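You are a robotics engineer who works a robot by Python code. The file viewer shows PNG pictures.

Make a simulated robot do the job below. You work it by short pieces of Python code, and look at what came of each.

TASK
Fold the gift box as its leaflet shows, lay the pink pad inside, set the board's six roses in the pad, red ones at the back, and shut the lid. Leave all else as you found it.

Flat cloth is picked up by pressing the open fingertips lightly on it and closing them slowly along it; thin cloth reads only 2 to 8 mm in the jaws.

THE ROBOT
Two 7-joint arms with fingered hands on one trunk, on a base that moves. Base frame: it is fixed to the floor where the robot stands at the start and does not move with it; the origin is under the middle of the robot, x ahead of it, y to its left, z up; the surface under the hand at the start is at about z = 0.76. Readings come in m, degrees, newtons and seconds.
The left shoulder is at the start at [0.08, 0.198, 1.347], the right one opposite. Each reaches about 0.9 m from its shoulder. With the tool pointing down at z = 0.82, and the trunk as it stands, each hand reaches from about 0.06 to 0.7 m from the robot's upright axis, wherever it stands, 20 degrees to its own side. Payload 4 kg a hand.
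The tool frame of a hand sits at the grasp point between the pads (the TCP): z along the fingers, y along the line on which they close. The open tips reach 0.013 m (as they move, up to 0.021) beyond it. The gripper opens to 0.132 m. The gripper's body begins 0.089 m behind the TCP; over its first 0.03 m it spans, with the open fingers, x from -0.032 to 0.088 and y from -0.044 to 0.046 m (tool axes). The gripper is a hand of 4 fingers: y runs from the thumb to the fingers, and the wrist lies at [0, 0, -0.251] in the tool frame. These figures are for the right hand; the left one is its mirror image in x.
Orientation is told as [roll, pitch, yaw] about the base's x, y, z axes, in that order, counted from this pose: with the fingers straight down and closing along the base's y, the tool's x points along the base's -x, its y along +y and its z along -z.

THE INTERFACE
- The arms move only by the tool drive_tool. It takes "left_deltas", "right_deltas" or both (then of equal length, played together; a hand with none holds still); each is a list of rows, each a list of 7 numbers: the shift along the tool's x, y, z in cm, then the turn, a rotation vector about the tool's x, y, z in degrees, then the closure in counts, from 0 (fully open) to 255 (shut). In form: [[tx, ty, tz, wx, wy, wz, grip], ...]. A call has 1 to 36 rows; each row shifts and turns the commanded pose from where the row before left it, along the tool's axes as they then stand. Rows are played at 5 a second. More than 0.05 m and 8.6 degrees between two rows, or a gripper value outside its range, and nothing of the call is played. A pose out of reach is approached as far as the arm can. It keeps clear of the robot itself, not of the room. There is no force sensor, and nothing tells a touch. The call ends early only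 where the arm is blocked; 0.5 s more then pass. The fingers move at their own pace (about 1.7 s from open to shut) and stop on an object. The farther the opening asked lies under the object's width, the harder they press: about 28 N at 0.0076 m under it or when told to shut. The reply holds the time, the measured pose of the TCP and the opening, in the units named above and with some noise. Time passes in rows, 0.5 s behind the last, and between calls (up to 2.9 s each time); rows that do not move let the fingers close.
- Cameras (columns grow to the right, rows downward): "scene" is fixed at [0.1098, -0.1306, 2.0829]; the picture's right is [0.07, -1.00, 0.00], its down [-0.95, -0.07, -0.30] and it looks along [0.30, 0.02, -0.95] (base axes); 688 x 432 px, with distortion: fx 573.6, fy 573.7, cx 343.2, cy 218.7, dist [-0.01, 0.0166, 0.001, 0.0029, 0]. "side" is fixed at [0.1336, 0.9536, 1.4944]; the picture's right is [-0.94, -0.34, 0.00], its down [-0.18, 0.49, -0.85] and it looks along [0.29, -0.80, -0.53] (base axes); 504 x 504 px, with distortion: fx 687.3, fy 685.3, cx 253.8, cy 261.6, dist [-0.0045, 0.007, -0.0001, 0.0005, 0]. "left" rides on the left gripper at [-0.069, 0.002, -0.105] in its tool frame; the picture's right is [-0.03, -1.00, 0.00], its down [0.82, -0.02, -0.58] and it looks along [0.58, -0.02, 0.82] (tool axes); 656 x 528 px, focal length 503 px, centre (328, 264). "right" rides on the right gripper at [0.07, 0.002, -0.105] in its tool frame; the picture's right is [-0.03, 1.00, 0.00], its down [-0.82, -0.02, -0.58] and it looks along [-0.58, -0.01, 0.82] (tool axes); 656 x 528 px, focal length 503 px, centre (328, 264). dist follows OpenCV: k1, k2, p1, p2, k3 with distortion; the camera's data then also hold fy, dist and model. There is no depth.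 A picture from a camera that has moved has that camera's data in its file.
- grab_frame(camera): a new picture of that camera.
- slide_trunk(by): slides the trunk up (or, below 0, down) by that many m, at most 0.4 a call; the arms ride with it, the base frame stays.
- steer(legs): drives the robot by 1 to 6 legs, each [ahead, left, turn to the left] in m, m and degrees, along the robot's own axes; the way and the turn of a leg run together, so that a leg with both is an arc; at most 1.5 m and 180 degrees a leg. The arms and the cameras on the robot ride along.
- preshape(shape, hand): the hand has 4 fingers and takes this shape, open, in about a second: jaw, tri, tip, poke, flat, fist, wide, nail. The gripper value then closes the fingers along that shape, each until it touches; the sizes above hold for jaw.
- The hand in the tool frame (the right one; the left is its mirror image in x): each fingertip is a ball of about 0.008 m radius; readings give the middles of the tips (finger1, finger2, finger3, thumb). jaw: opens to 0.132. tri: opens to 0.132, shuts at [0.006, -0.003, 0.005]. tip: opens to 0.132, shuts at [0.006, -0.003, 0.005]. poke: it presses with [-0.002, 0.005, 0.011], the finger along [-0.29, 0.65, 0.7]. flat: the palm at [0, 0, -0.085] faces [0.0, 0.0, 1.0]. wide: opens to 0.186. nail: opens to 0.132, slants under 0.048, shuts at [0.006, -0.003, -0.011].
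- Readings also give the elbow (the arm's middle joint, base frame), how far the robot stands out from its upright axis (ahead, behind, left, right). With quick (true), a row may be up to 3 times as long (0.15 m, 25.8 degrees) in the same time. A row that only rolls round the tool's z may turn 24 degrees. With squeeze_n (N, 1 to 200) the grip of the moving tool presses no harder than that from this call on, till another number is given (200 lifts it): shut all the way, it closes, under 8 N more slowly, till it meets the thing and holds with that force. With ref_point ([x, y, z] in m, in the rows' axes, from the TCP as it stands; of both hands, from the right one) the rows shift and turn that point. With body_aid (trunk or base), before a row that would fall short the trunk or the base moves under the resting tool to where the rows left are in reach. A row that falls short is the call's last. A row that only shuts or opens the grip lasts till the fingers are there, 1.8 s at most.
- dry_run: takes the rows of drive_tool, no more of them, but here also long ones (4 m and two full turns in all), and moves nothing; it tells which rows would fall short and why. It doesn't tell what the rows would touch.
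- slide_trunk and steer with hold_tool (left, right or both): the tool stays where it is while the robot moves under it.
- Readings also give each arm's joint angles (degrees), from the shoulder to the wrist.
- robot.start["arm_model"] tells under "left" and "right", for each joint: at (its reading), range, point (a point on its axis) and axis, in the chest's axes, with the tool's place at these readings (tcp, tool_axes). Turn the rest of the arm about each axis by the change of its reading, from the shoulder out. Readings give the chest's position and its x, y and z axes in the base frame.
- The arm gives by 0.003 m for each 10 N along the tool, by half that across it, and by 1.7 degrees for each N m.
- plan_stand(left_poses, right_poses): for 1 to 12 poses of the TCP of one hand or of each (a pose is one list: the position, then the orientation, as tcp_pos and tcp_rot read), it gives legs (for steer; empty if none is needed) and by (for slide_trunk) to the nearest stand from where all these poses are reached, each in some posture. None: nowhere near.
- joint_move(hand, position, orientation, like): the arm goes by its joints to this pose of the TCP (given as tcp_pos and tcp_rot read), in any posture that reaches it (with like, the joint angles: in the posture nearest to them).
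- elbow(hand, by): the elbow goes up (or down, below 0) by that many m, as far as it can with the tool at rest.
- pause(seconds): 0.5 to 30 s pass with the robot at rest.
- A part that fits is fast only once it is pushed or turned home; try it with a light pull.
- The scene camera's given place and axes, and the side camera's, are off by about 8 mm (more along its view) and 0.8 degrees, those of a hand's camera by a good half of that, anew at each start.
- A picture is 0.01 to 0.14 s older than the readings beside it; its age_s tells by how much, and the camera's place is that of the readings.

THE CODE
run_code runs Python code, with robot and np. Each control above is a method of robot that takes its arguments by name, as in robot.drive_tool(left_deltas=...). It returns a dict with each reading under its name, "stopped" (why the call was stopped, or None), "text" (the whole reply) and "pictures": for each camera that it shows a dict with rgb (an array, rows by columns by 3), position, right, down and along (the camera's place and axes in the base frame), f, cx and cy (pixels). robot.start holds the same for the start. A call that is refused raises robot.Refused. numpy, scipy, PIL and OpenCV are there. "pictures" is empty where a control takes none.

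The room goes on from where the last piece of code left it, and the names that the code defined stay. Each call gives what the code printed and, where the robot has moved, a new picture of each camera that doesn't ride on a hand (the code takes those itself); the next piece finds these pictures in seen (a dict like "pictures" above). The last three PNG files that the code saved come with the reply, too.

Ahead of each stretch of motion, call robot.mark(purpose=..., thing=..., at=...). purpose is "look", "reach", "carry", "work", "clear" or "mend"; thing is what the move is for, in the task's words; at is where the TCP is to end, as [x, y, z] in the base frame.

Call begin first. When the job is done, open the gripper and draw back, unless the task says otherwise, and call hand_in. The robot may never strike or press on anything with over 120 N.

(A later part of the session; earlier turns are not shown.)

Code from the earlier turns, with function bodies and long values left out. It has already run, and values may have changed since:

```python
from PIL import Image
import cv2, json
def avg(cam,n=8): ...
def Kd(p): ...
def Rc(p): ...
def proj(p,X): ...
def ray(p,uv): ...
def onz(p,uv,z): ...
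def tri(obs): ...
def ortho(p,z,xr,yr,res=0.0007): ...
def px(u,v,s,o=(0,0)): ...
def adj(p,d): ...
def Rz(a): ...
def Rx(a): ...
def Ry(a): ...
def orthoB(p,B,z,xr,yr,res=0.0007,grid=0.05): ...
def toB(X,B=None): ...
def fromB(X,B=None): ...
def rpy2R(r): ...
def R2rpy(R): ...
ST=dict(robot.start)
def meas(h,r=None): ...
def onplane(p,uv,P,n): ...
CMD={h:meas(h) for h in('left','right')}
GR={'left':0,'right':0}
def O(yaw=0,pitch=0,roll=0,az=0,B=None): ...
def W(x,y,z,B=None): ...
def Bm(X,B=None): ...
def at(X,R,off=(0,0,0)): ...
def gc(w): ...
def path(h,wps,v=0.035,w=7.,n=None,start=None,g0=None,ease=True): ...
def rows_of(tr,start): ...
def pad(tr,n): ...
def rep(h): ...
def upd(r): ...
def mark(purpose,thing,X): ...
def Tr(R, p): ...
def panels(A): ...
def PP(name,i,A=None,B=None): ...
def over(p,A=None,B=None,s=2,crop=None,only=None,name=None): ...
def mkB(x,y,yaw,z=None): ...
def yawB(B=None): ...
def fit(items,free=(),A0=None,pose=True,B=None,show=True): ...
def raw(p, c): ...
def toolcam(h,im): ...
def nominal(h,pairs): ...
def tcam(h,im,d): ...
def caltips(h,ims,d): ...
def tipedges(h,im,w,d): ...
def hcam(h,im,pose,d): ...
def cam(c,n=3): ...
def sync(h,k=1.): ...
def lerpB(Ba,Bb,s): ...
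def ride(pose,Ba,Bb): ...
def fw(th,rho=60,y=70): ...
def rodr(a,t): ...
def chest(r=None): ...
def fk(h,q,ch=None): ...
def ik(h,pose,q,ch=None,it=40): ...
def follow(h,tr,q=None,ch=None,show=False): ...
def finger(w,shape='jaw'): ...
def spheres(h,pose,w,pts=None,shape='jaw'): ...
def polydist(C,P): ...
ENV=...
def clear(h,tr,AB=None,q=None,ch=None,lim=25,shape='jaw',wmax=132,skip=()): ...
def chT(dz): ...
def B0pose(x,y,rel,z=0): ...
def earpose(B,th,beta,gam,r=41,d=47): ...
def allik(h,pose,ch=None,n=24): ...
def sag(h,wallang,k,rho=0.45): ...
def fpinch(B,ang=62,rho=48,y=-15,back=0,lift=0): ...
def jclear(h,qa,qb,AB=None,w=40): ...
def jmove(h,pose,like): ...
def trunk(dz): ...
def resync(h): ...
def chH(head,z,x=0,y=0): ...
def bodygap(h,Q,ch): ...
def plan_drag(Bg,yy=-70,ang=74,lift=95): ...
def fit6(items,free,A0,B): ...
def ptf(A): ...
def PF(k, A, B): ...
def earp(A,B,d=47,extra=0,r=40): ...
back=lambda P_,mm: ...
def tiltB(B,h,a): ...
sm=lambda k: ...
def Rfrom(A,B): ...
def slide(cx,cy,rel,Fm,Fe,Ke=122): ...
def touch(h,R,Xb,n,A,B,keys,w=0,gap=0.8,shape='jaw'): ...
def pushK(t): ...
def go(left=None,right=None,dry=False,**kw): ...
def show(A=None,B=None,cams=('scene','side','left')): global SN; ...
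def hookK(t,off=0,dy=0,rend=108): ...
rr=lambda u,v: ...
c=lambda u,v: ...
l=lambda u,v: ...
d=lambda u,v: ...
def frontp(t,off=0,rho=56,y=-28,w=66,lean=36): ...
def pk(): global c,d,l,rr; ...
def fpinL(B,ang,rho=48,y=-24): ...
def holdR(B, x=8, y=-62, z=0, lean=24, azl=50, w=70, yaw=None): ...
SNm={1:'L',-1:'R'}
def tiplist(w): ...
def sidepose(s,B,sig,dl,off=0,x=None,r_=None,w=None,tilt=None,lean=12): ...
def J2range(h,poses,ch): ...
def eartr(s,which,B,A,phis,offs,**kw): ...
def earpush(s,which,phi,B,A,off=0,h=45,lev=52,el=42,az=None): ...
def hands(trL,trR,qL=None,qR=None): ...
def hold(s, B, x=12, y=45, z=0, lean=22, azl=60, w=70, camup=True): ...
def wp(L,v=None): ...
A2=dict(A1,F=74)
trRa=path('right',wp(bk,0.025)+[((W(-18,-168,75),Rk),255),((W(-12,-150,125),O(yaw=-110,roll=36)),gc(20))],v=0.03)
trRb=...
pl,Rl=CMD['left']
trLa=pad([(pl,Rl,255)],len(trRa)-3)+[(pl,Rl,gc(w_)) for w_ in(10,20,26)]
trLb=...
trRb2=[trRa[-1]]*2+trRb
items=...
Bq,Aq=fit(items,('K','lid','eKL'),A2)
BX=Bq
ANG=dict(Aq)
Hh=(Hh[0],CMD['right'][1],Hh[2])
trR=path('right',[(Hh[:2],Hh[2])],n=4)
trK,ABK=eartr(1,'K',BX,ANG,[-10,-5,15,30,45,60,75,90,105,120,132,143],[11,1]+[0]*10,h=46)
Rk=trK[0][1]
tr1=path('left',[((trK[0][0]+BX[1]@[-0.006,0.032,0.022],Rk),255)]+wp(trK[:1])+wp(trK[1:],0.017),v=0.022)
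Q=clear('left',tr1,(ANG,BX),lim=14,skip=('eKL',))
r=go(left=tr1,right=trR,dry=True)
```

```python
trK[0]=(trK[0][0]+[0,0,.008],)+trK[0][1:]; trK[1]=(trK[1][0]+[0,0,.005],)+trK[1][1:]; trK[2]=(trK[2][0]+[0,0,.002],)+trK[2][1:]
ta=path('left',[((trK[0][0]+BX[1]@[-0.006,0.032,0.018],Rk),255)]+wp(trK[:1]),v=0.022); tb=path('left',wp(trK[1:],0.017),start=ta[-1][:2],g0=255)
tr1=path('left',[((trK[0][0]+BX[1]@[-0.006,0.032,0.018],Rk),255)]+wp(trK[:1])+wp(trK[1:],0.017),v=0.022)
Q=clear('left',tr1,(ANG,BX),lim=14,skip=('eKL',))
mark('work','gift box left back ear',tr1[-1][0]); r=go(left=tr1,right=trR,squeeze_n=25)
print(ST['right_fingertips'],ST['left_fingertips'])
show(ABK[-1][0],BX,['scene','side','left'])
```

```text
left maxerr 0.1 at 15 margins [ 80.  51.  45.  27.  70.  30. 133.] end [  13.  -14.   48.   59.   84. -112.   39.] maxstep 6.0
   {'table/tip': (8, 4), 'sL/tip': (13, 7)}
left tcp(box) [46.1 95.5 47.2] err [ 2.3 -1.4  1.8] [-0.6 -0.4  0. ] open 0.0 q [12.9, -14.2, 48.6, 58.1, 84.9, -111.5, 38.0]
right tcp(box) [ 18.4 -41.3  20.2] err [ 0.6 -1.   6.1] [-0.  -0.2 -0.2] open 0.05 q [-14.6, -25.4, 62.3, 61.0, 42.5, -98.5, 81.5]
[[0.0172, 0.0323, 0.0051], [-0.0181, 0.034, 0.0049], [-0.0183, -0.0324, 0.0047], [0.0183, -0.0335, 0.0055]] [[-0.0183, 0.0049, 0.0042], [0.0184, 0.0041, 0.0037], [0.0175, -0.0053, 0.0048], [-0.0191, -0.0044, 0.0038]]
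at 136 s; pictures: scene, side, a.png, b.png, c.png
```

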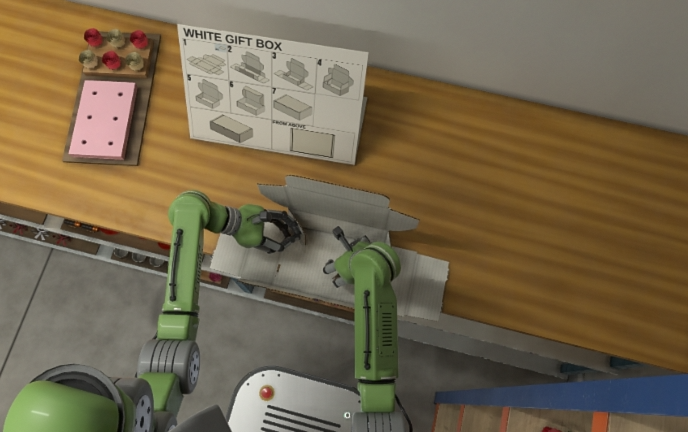

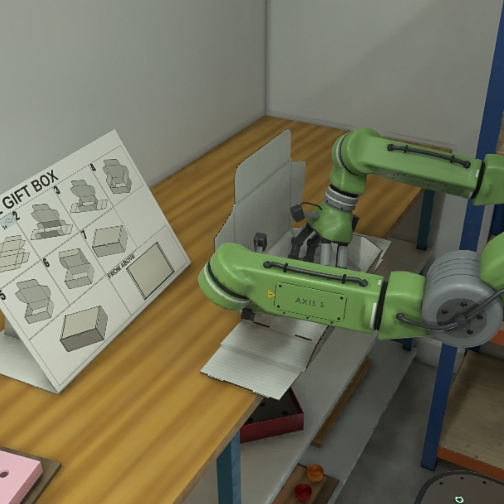

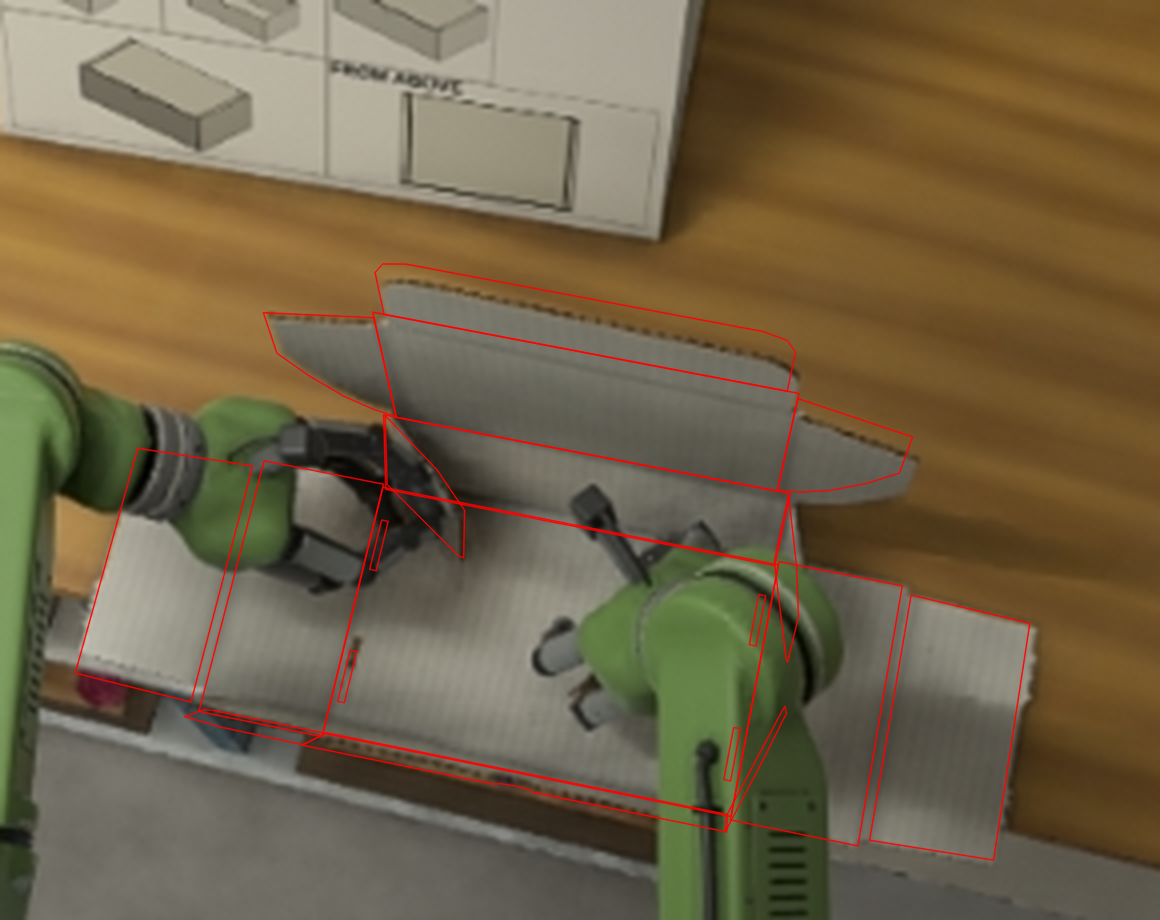

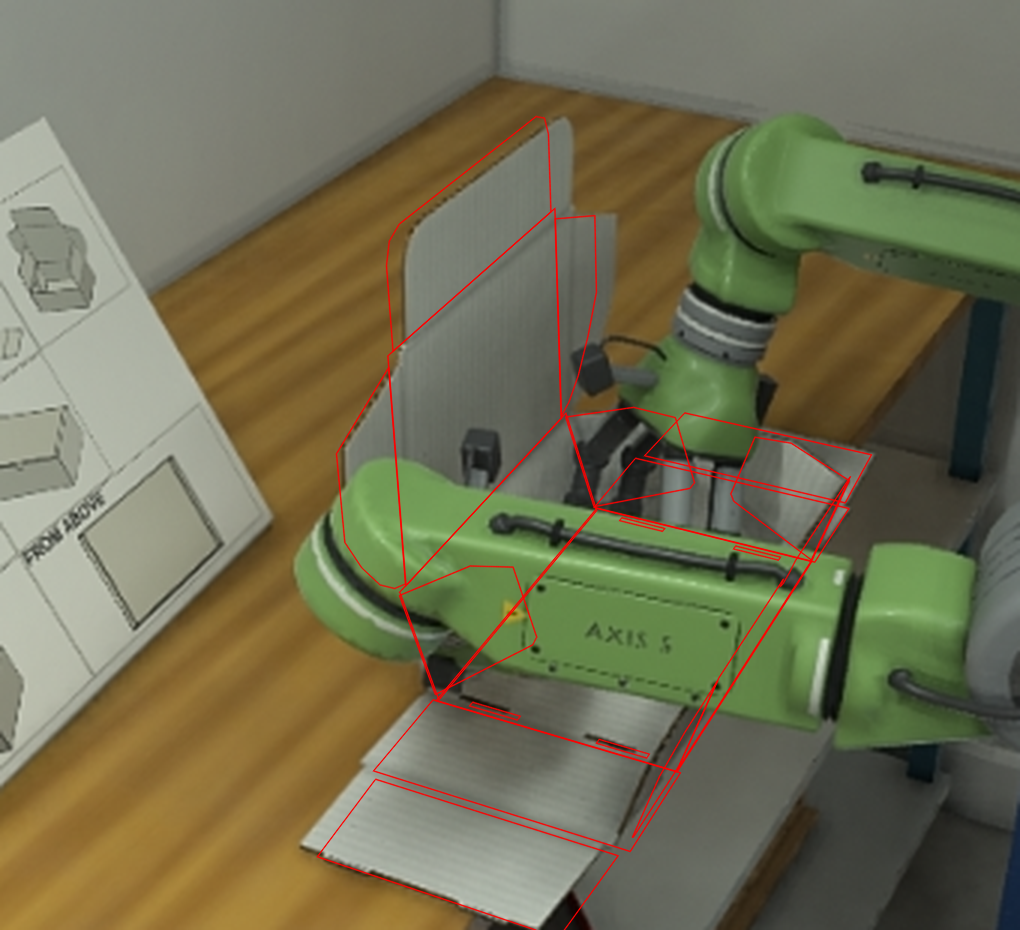

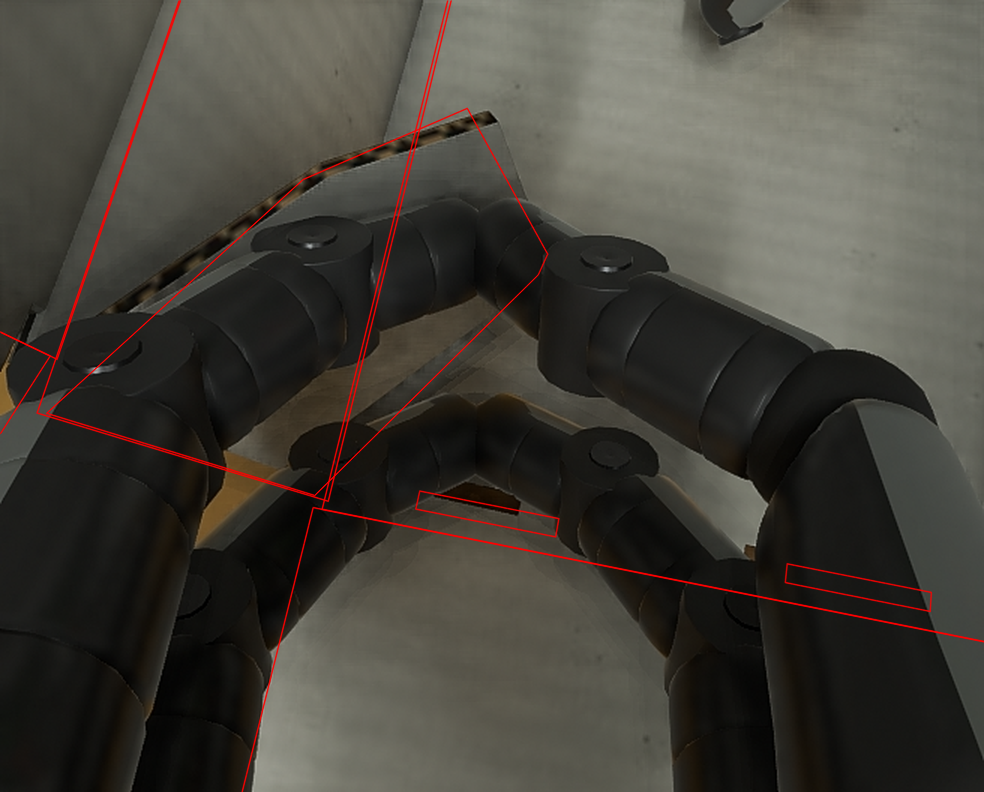

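```python
pk()
items=[c(354,662)+('slotL-1',None),c(1034,629)+('bR',2),d(300,846)+('bL',2),d(538,927)+('bL',3),d(484,703)+('slotL1',None),d(610,743)+('slotL-1',None),l(487,112)+('eKL',3),l(318,163)+('eKL',4),c(919,460)+('dR',5),c(268,316)+('dL',5),d(616,213)+('dR',5),l(36,311)+('K',2)]
Bq,Aq=fit(items,('K','lid','eKL'),ABK[-1][0]); print(Bm(Bq[0]),yawB(Bq)-yawB(BX))
BX=Bq; ANG=dict(Aq,eKL=72,K=74,lid=14)
bk,_=eartr(1,'K',BX,ANG,[115,85],[1,5],h=46); Rk=bk[-1][1]
tr2=path('left',wp(bk,0.025)+[((W(5,192,56),Rk),255),((W(-52,228,58),Rk),255),((W(-108,222,48),Rk),255)],v=0.035)
Q=clear('left',tr2,(ANG,BX),lim=20,skip=('eKL','floor','sL','bL','table')); print(J2range('left',tr2[-4:],chest()))
r=go(left=tr2,dry=True)
```

```text
pose [ 0.4046 -0.0664  0.7624] -7.9 in B0 [-70.7 240.7   0. ] {'K': np.float64(75.6), 'lid': np.float64(14.7), 'eKL': np.float64(137.5)} res [ 0.1  1.1  1.2  0.9  0.4  0.5  1.7  1.3  0.5  1.4  0.3 31.8]
[ 5.6 -3.7  0. ] -1.6960370845656083
left maxerr 0.0 at 4 margins [ 69.  32.  29.  45.  59.  15. 132.] end [  38.  -34.   66.   57.  104. -149.   38.] maxstep 7.0
   {'eFL/tip': (12, 9), 'dL/fing': (18, 2)}
[(33, -1, -21), (35, -5, -27), (37, -9, -32), (38, -12, -35)]
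dry 10 every row is in reach
left fingertips at the last pose, as now bent (base frame): [[0.333, 0.152, 0.82], [0.335, 0.176, 0.793], [0.325, 0.176, 0.792], [0.323, 0.152, 0.821]]
at 136 s; pictures: scene, side
```

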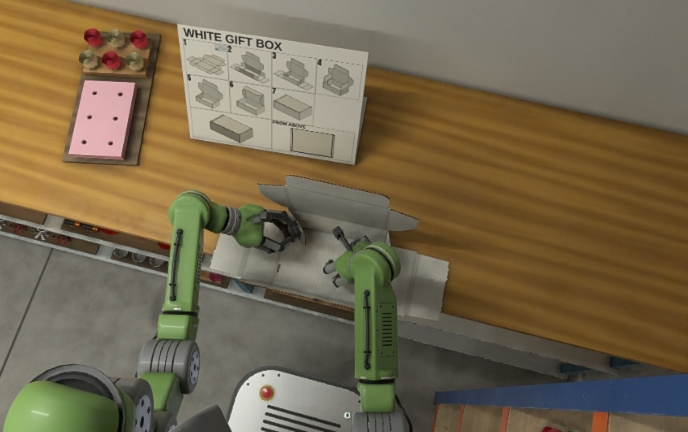

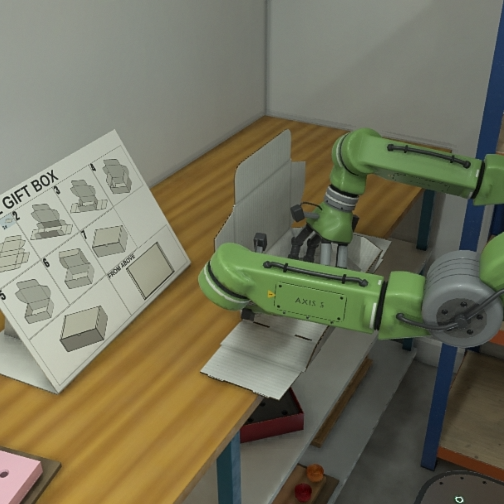

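```python
trF=[earpush(1,'F',p_,BX,ANG,off=o_,h=47,az=np.interp(p_,[0,45,137],[0,0,-15]))[0] for p_,o_ in zip([0,5,15,30,45,60,75,90,105,120,130,137],[10,1]+[0]*10)]
ta=path('left',wp(bk,0.025)+[((W(5,192,56),Rk),255),((W(-52,228,58),Rk),255),((W(-104,220,50),Rk),255),(trF[0][:2],255,0.022)],v=0.035)
tb=path('left',wp(trF[1:],0.017),start=ta[-1][:2],g0=255)
Q=clear('left',ta,(ANG,BX),lim=12,skip=('eKL',)); print(J2range('left',ta[-4:],chest())); Q=clear('left',tb,(ANG,BX),Q[-1],lim=12,skip=('eFL',))
r=go(left=ta+tb,dry=True)
if 'every row' in r['text']:
    mark('reach','gift box left front ear',ta[-1][0]); r=go(left=ta)
    if not r['stopped']:
        mark('work','gift box left front ear',tb[-1][0]); r=go(left=tb)
print(ST['left_fingertips'])
show(dict(ANG,eFL=135),BX,['scene','side','left'])
```

```text
left maxerr 0.0 at 4 margins [ 70.  31.  30.  45.  59.  15. 132.] end [  32.  -34.   60.   62.  101. -145.   34.] maxstep 9.0
   {'eFL/fing': (4, 10), 'eFL/tip': (7, 8)}
[(37, -10, -33), (37, -13, -36), (35, -14, -37), (32, -14, -37)]
left maxerr 0.1 at 0 margins [ 75.  33.  35.  47.  63.  19. 134.] end [  11.  -13.   54.   49.   98. -139.   36.] maxstep 4.0
   {'eKL/fing': (1, 9)}
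dry 22 every row is in reach
left fingertips at the last pose, as now bent (base frame): [[0.382, 0.021, 0.819], [0.392, 0.043, 0.792], [0.382, 0.046, 0.792], [0.373, 0.024, 0.82]]
left tcp(box) [-114.6  192.1   35.4] err [1.2 5.8 6.5] [-0.7 -1.9  0.4] open 0.0 q [34.4, -34.6, 60.9, 62.4, 102.6, -146.1, 33.7]
left tcp(box) [-35.   99.6  46.6] err [ 1.3 -0.6  0.5] [-0.4 -0.4  0.2] open 0.0 q [11.8, -13.8, 55.4, 48.3, 98.4, -138.7, 35.1]
[[-0.0179, 0.0044, 0.0044], [0.0177, 0.0059, 0.0055], [0.0175, -0.0053, 0.0048], [-0.0194, -0.0062, 0.0038]]
at 142 s; pictures: scene, side, a.png, b.png, c.png
```

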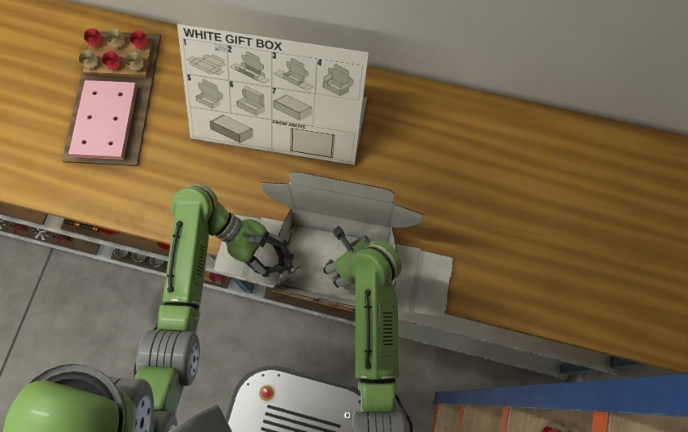

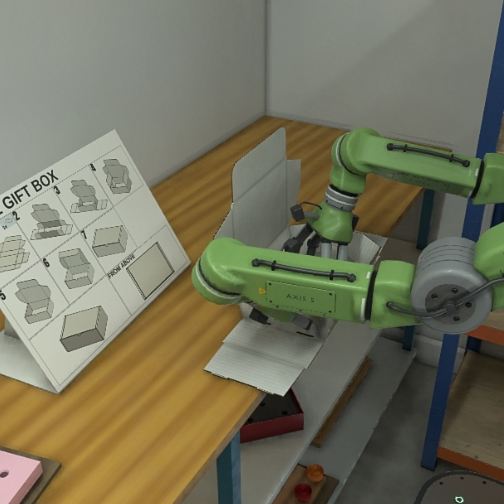

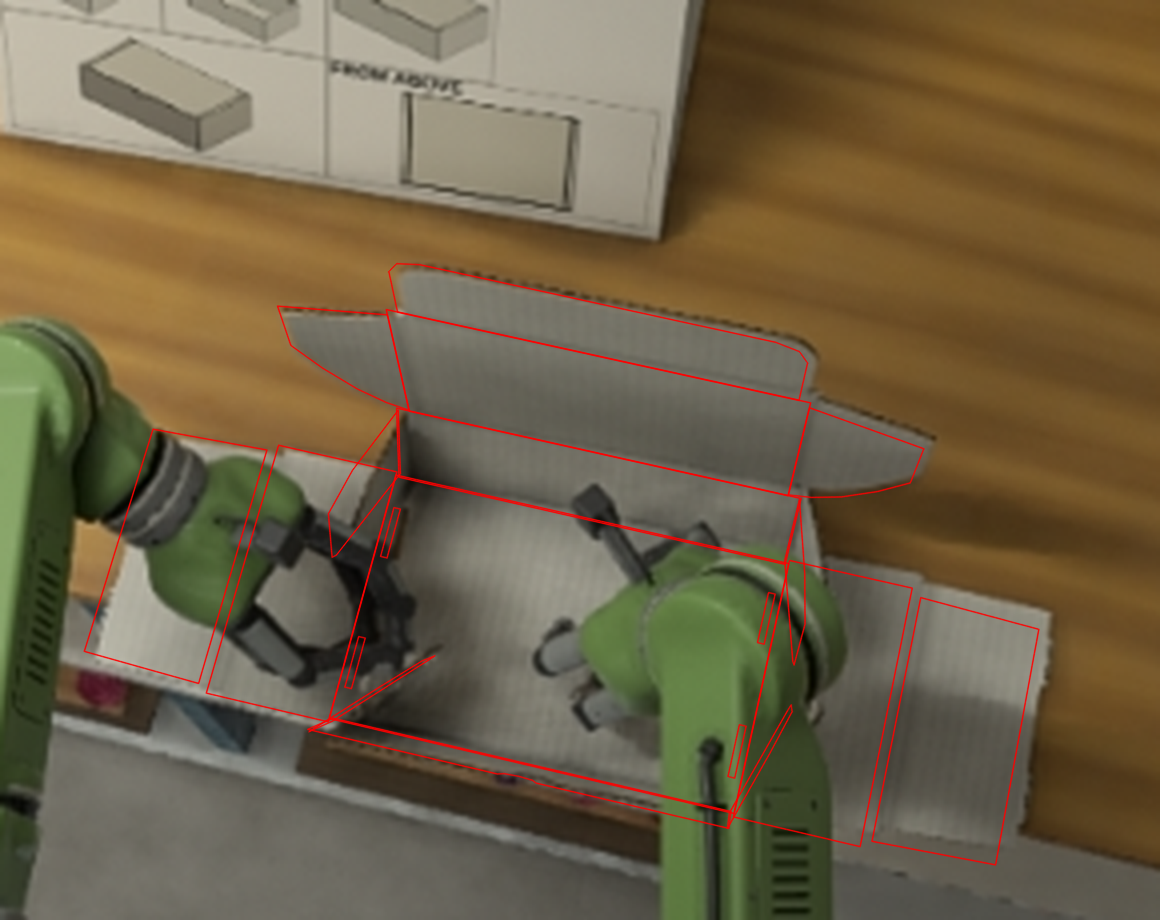

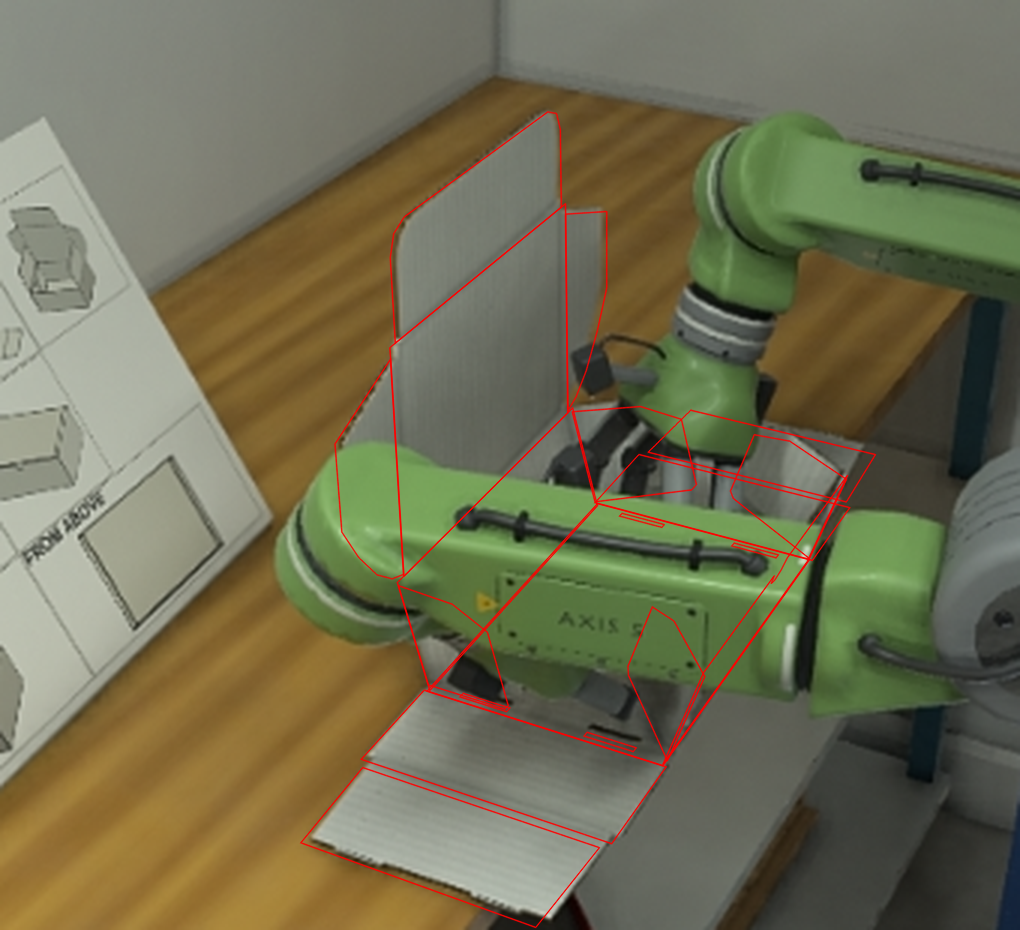

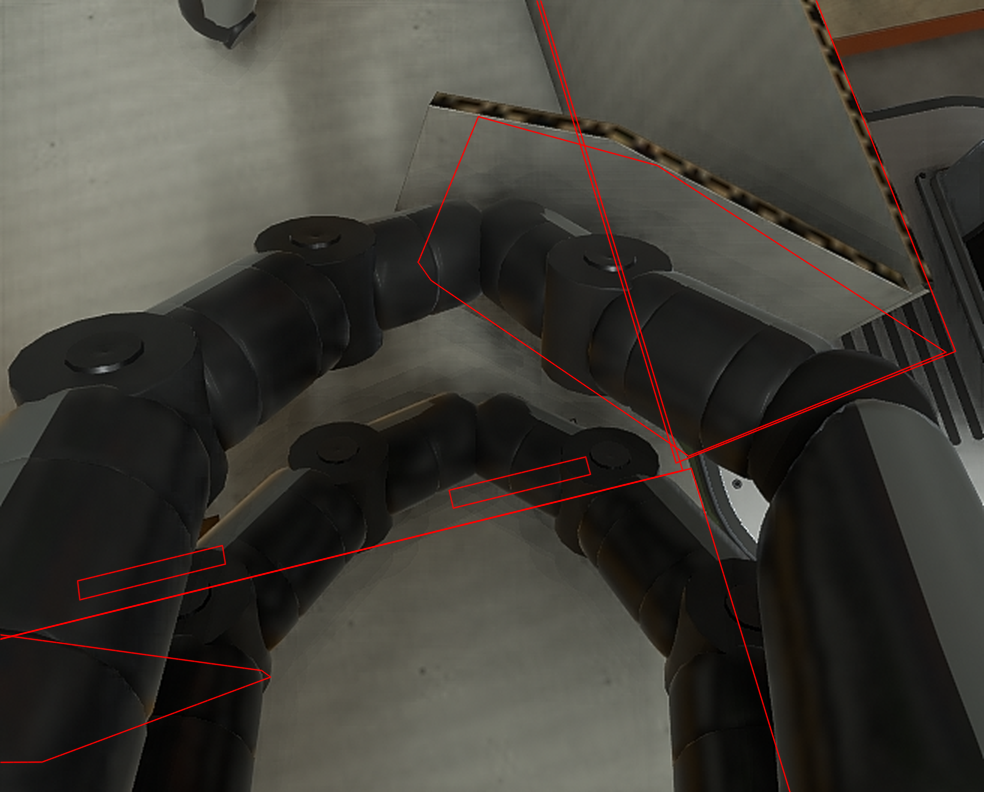

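```python
pk()
items=[c(1052,612)+('bR',2),c(1017,846)+('bR',3),d(308,838)+('bL',2),d(553,918)+('bL',3),d(614,733)+('slotL-1',None),l(437,92)+('eFL',3),l(612,123)+('eFL',4),c(935,438)+('dR',5),c(281,309)+('dL',5),l(820,0)+('F',(2,3)),l(930,285)+('F',(2,3)),l(526,0)+('floor',(0,3))]
Bq,Aq=fit(items,('K','lid','eFL','F'),dict(ANG,eFL=130)); print(Bm(Bq[0]),yawB(Bq)-yawB(BX))
over(SN['left'],Aq,Bq,1.5,name='a.png')
def edgex(B,y): 
    a,b=Bm(ENV['table'][0],B),Bm(ENV['table'][3],B); return np.interp(y,[a[1],b[1]],[a[0],b[0]])
print(edgex(Bq,256),edgex(Bq,-256),Bm(meas('right')[0],Bq))
```

```text
pose [ 0.407  -0.0747  0.7624] -6.2 in B0 [-67.1 232.9   0. ] {'K': np.float64(83.4), 'lid': np.float64(-0.4), 'eFL': np.float64(130.1), 'F': np.float64(74.0)} res [0.2 0.6 1.9 0.3 0.7 1.2 4.7 0.5 1.1 5.7 0.1 0.4]
[ 3.5 -7.9  0. ] 1.7307230416564607
-32.78523726599913 -59.10966042664345 [ 10.8 -29.8  21.3]
at 142 s; pictures: a.png
```

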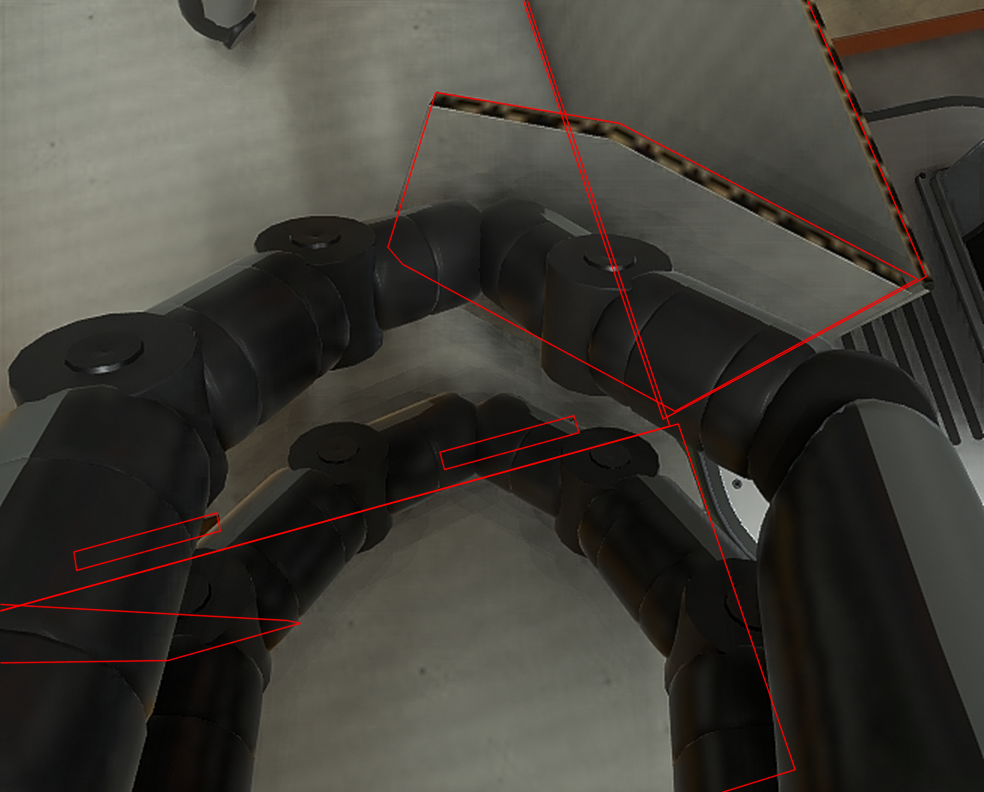

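```python
BX=Bq; ANG=dict(Aq,eFL=68,eKL=72,K=75,lid=12,F=73)
def sidepose(s,B,sig,dl,off=0,x=None,r_=None,w=None,tilt=None,lean=None,x0=-64,dy=0):
    a=min(90,0.6*dl) if dl<150 else 90; t=lambda an:np.array([np.cos(np.radians(an)),np.sin(np.radians(an))]); nn=lambda an:np.array([np.sin(np.radians(an)),-np.cos(np.radians(an))])
    root=np.array([120.5,-0.8])+74*t(sig)+6*t(sig+a); k=sig+dl
    r_=r_ or np.interp(dl,[0,45,90,180],[56,55,52,52]); Pi=root+r_*t(k)+(9.4+off)*nn(k)
    if dl>=75:
        Po=np.array([130.2,np.interp(dl,[75,90,120,150,180],[66,63,50,33,Pi[1]])]); v=Po-Pi; w=np.linalg.norm(v)-16; tilt=np.degrees(np.arctan2(-v[1],v[0]))
    else:
        w=np.interp(k,[0,30,90,135,165],[4,10,44,54,57]) if w is None else w; tilt=np.interp(k,[0,45,90,135,165],[74,68,57,44,27]) if tilt is None else tilt
    x=np.interp(sig,[0,18,75],[x0,x0,-6]) if x is None else x; lean=np.interp(k,[0,60,200],[12,10,4]) if lean is None else lean
    R=O(yaw=180 if s==1 else 0,pitch=-lean,roll=-s*tilt,B=B); cy=np.sign((B[1].T@R)[:,1]@np.array([0,-s*np.cos(np.radians(tilt)),np.sin(np.radians(tilt))]))
    lead=18*np.sin(np.radians(lean))*(1 if (sig>20 and dl<150) else 0.3)
    return at(W(x,s*(Pi[0]+dy),Pi[1],B),R,(0,cy*(w/2+8),5+lead))+(gc(w),),dict(**{'s'+SNm[s]:sig,'a'+SNm[s]:a,'b'+SNm[s]:dl-a})
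keys=[(0,0),(10,0),(20,0),(32,0),(45,0),(58,0),(70,0),(82,0),(91,4),(92,25),(92,50),(92,75),(90,90),(90,105),(90,120),(90,135),(90,150),(90,165),(90,180)]
sd=[sidepose(1,BX,*k) for k in keys]; trS=[a[0] for a in sd]; ABS=[(dict(ANG,**a[1],**({'eFL':90,'eKL':90,'F':82,'K':82,'lid':10} if k[0]>60 else {})),BX) for a,k in zip(sd,keys)]
bk,_=eartr(1,'F',BX,ANG,[112,84],[1,6],h=47); Rs=trS[0][1]
pre=(trS[0][0]+BX[1]@[-0.004,0.034,-0.002],Rs)
ta=path('left',wp(bk,0.025)+[((W(-28,205,62),O(yaw=-112,roll=-50)),255),((W(-55,285,52),O(yaw=-155,roll=-64,pitch=-8)),gc(2)),((pre[0]+BX[1]@[-0.004,0.012,0.018],Rs),gc(4)),(pre,gc(4),0.015)],v=0.03,w=7.5)
print(len(ta),[Bm(t[0]).tolist() for t in ta[-5:]])
Q=clear('left',ta,(ANG,BX),lim=20,skip=('eFL',)); print(J2range('left',ta[2::2],chest()))
Q2=clear('left',trS,ABS,Q[-1],lim=12); print(np.round(Q2[::2])); print(J2range('left',trS[::2],chest())); print(hands(trS,[meas('right')+(GR['right'],)],Q[-1]))
r=go(left=ta+path('left',wp(trS),v=0.02,start=ta[-1][:2],g0=ta[-1][2]),dry=True)
```

```text
20 [[-68.1, 304.6, 23.5], [-72.4, 309.9, 6.5], [-73.1, 310.2, -6.6], [-71.1, 303.9, -15.7], [-69.3, 299.0, -20.2]]
left maxerr 0.0 at 17 margins [53. 43. 36. 17. 47. 13. 91.] end [  53.   12.   25.   22.  111. -143.  -81.] maxstep 13.0
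   {'eKL/fing': (3, 0), 'table/tip': (14, 19), 'table/fing': (16, 19), 'bL/tip': (18, 19)}
[(18, -4, -25), (24, -4, -25), (29, -1, -20), (35, 0, -19), (40, 0, -16), (45, 2, -12), (50, 4, 0), (54, 9, 2), (53, 13, 0)]
left maxerr 0.1 at 0 margins [58. 34. 24. 24. 45. 18. 93.] end [ -14.  -24.   64.   59.   39. -119.  -33.] maxstep 15.0
   {'bL/tip': (-2, 0), 'sL/fing': (-2, 17), 'sL/tip': (0, 17), 'eFL/fing': (0, 17), 'eKL/fing': (0, 17), 'bL/fing': (0, 18), 'eKL/tip': (2, 17), 'eFL/tip': (3, 17), 'table/tip': (7, 1), 'table/fing': (10, 0)}
[[  49.    3.   31.   26.  113. -140.  -79.]
 [  48.  -10.   49.   31.  118. -146.  -67.]
 [  42.  -18.   61.   37.  118. -143.  -58.]
 [  32.  -23.   66.   46.  111. -134.  -55.]
 [  23.  -29.   69.   55.  101. -126.  -53.]
 [  10.  -32.   71.   63.   81. -120.  -47.]
 [  -4.  -30.   71.   64.   60. -121.  -37.]
 [ -13.  -26.   69.   60.   47. -122.  -31.]
 [ -16.  -23.   66.   59.   40. -121.  -30.]
 [ -14.  -24.   64.   59.   39. -119.  -33.]]
[(49, 6, -2), (48, 0, -4), (42, -2, -19), (32, -4, -24), (23, -6, -29), (10, -6, -31), (-4, -3, -29), (-13, -1, -25), (-16, -1, -24), (-14, -2, -25)]
(31, 15, 'fing', 'fing')
dry 44 every row is in reach
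left fingertips at the last pose, as now bent (base frame): [[0.396, 0.04, 0.784], [0.432, 0.035, 0.786], [0.433, 0.045, 0.786], [0.397, 0.05, 0.784]]
at 142 s; pictures: scene, side
```

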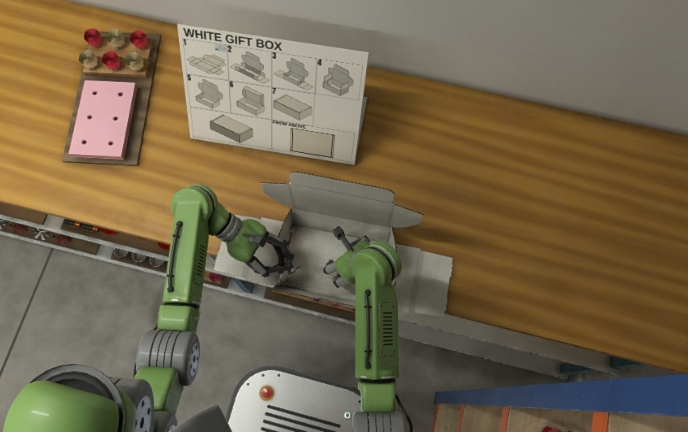

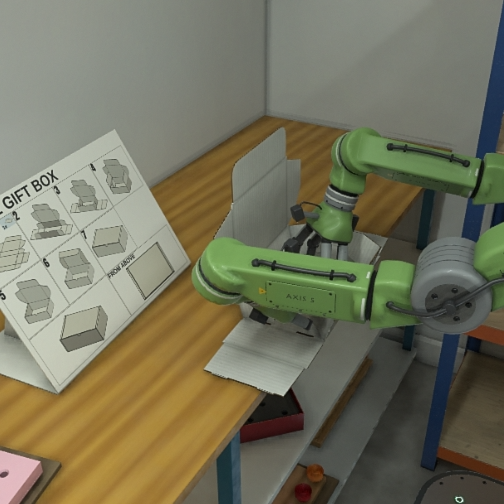

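```python
print(finger(4,'jaw'))
def drawside(s,tr,ABs,name,h=None,cols=5):
    h=h or ('left' if s==1 else 'right'); ims=[]
    for t,(A,B) in zip(tr,ABs):
        im=np.full((330,330,3),255,np.uint8); f=lambda y,z:(int((s*y-10)*1.05),int(290-z*1.05))
        C,r_,N=spheres(h,t[:2],132*(1-t[2]/255)); Cb=toB(C,B)*1000
        for cc,ra in zip(Cb,r_): cv2.circle(im,f(cc[1],cc[2]),int(ra*1050),(120,120,255),1)
        P=panels(A); n=SNm[s]
        for k,col in(('floor',(0,0,0)),('s'+n,(255,0,0)),('b'+n,(0,150,0)),('eF'+n,(200,150,0))): cv2.polylines(im,[np.array([f(p[1],p[2]) for p in P[k]])],True,col,1)
        cv2.putText(im,'%d %d'%(A['s'+n],A['a'+n]+A['b'+n]),(5,15),0,.5,(0,0,0)); ims.append(im)
    while len(ims)%cols: ims.append(ims[0]*0+255)
    Image.fromarray(np.vstack([np.hstack(ims[i:i+cols]) for i in range(0,len(ims),cols)])).save(name)
drawside(1,trS,ABS,'a.png')
```

```text
[[ 33.         -90.        ]
 [ 35.81989199 -44.08651386]
 [ 10.         -19.        ]
 [ 10.           5.        ]]
at 142 s; pictures: a.png
```

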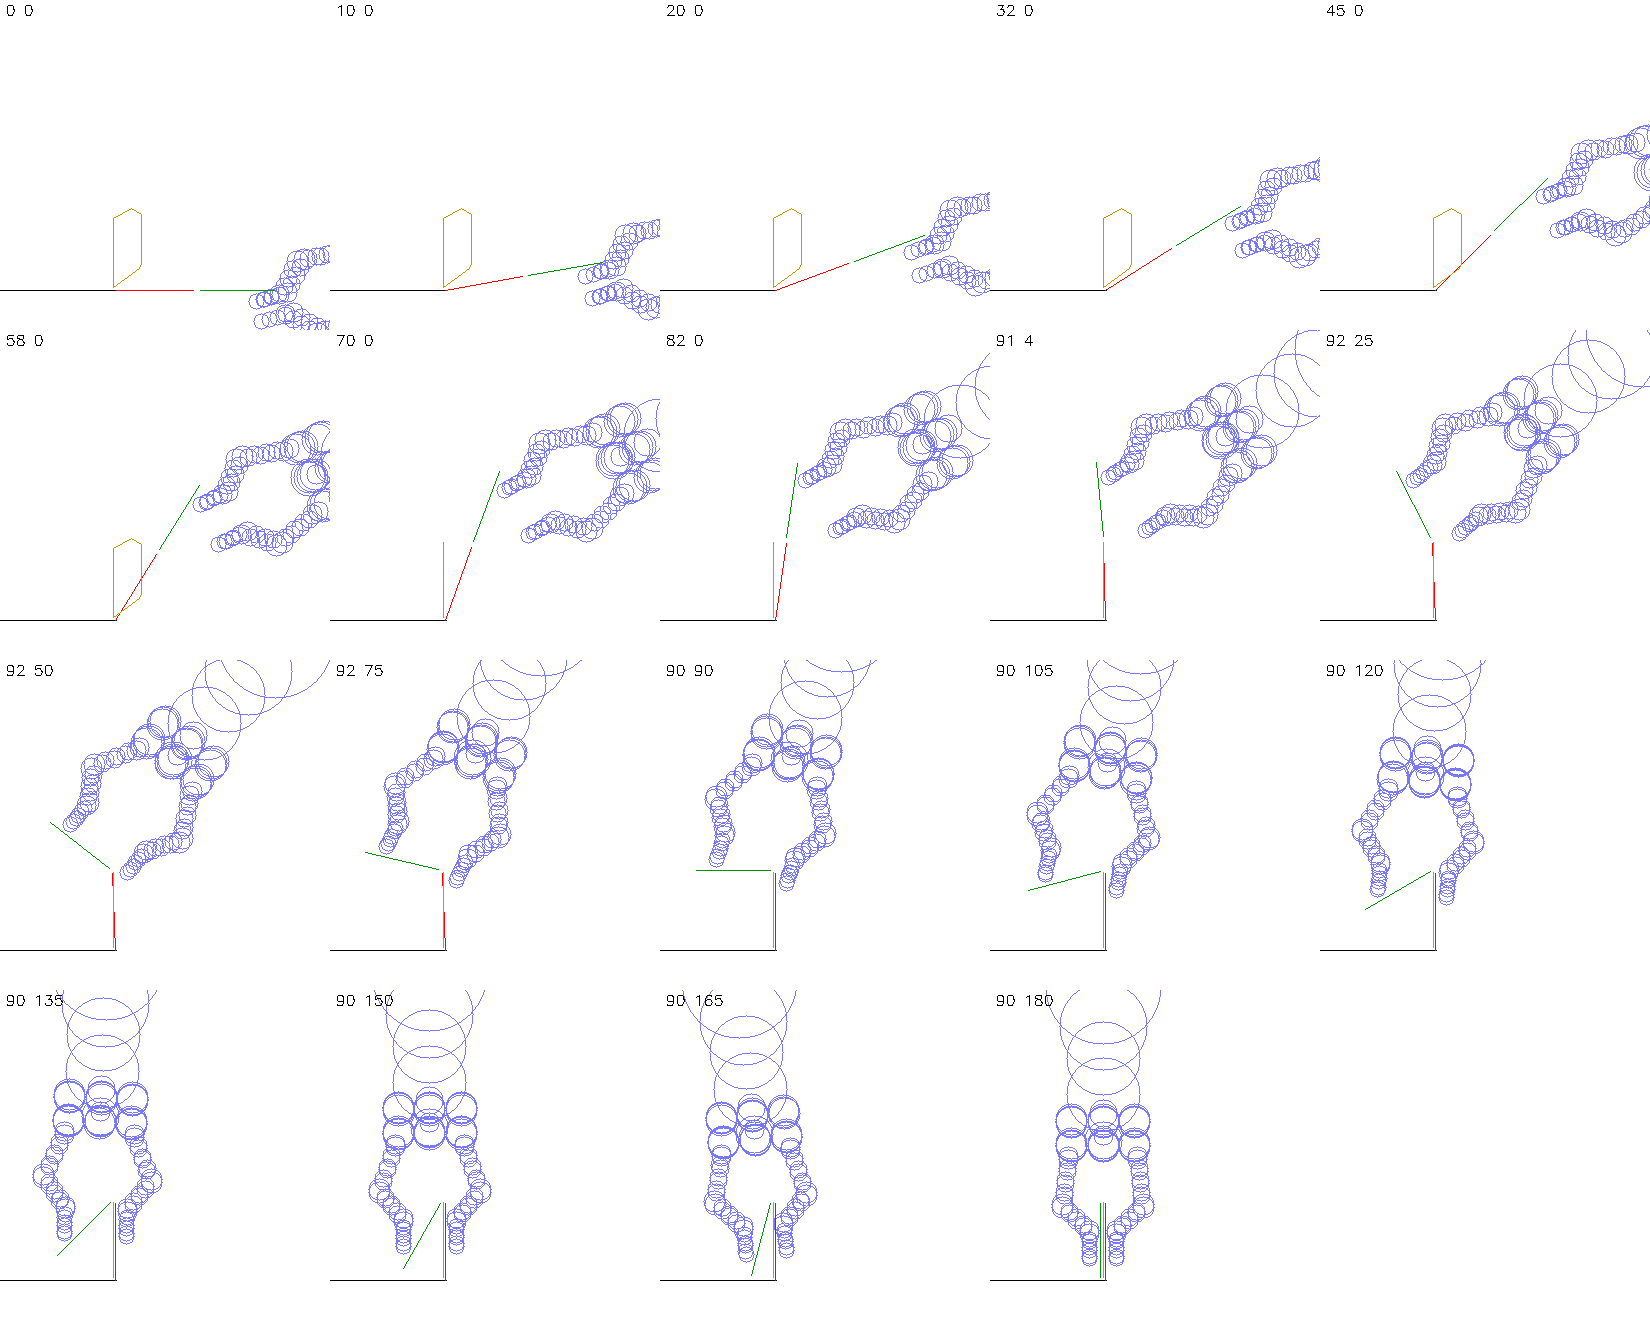

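```python
mark('reach','gift box left side wall',ta[-1][0]); r=go(left=ta)
show(ANG,BX,['scene','side','left'])
```

```text
left tcp(box) [-67.8 296.3 -21.7] err [ 1.4 -2.7 -1.5] [-0.3 -0.3  0. ] open 0.0052 q [52.8, 13.9, 14.4, 33.2, 116.6, -148.0, -74.1]
at 146 s; pictures: scene, side, a.png, b.png, c.png
```

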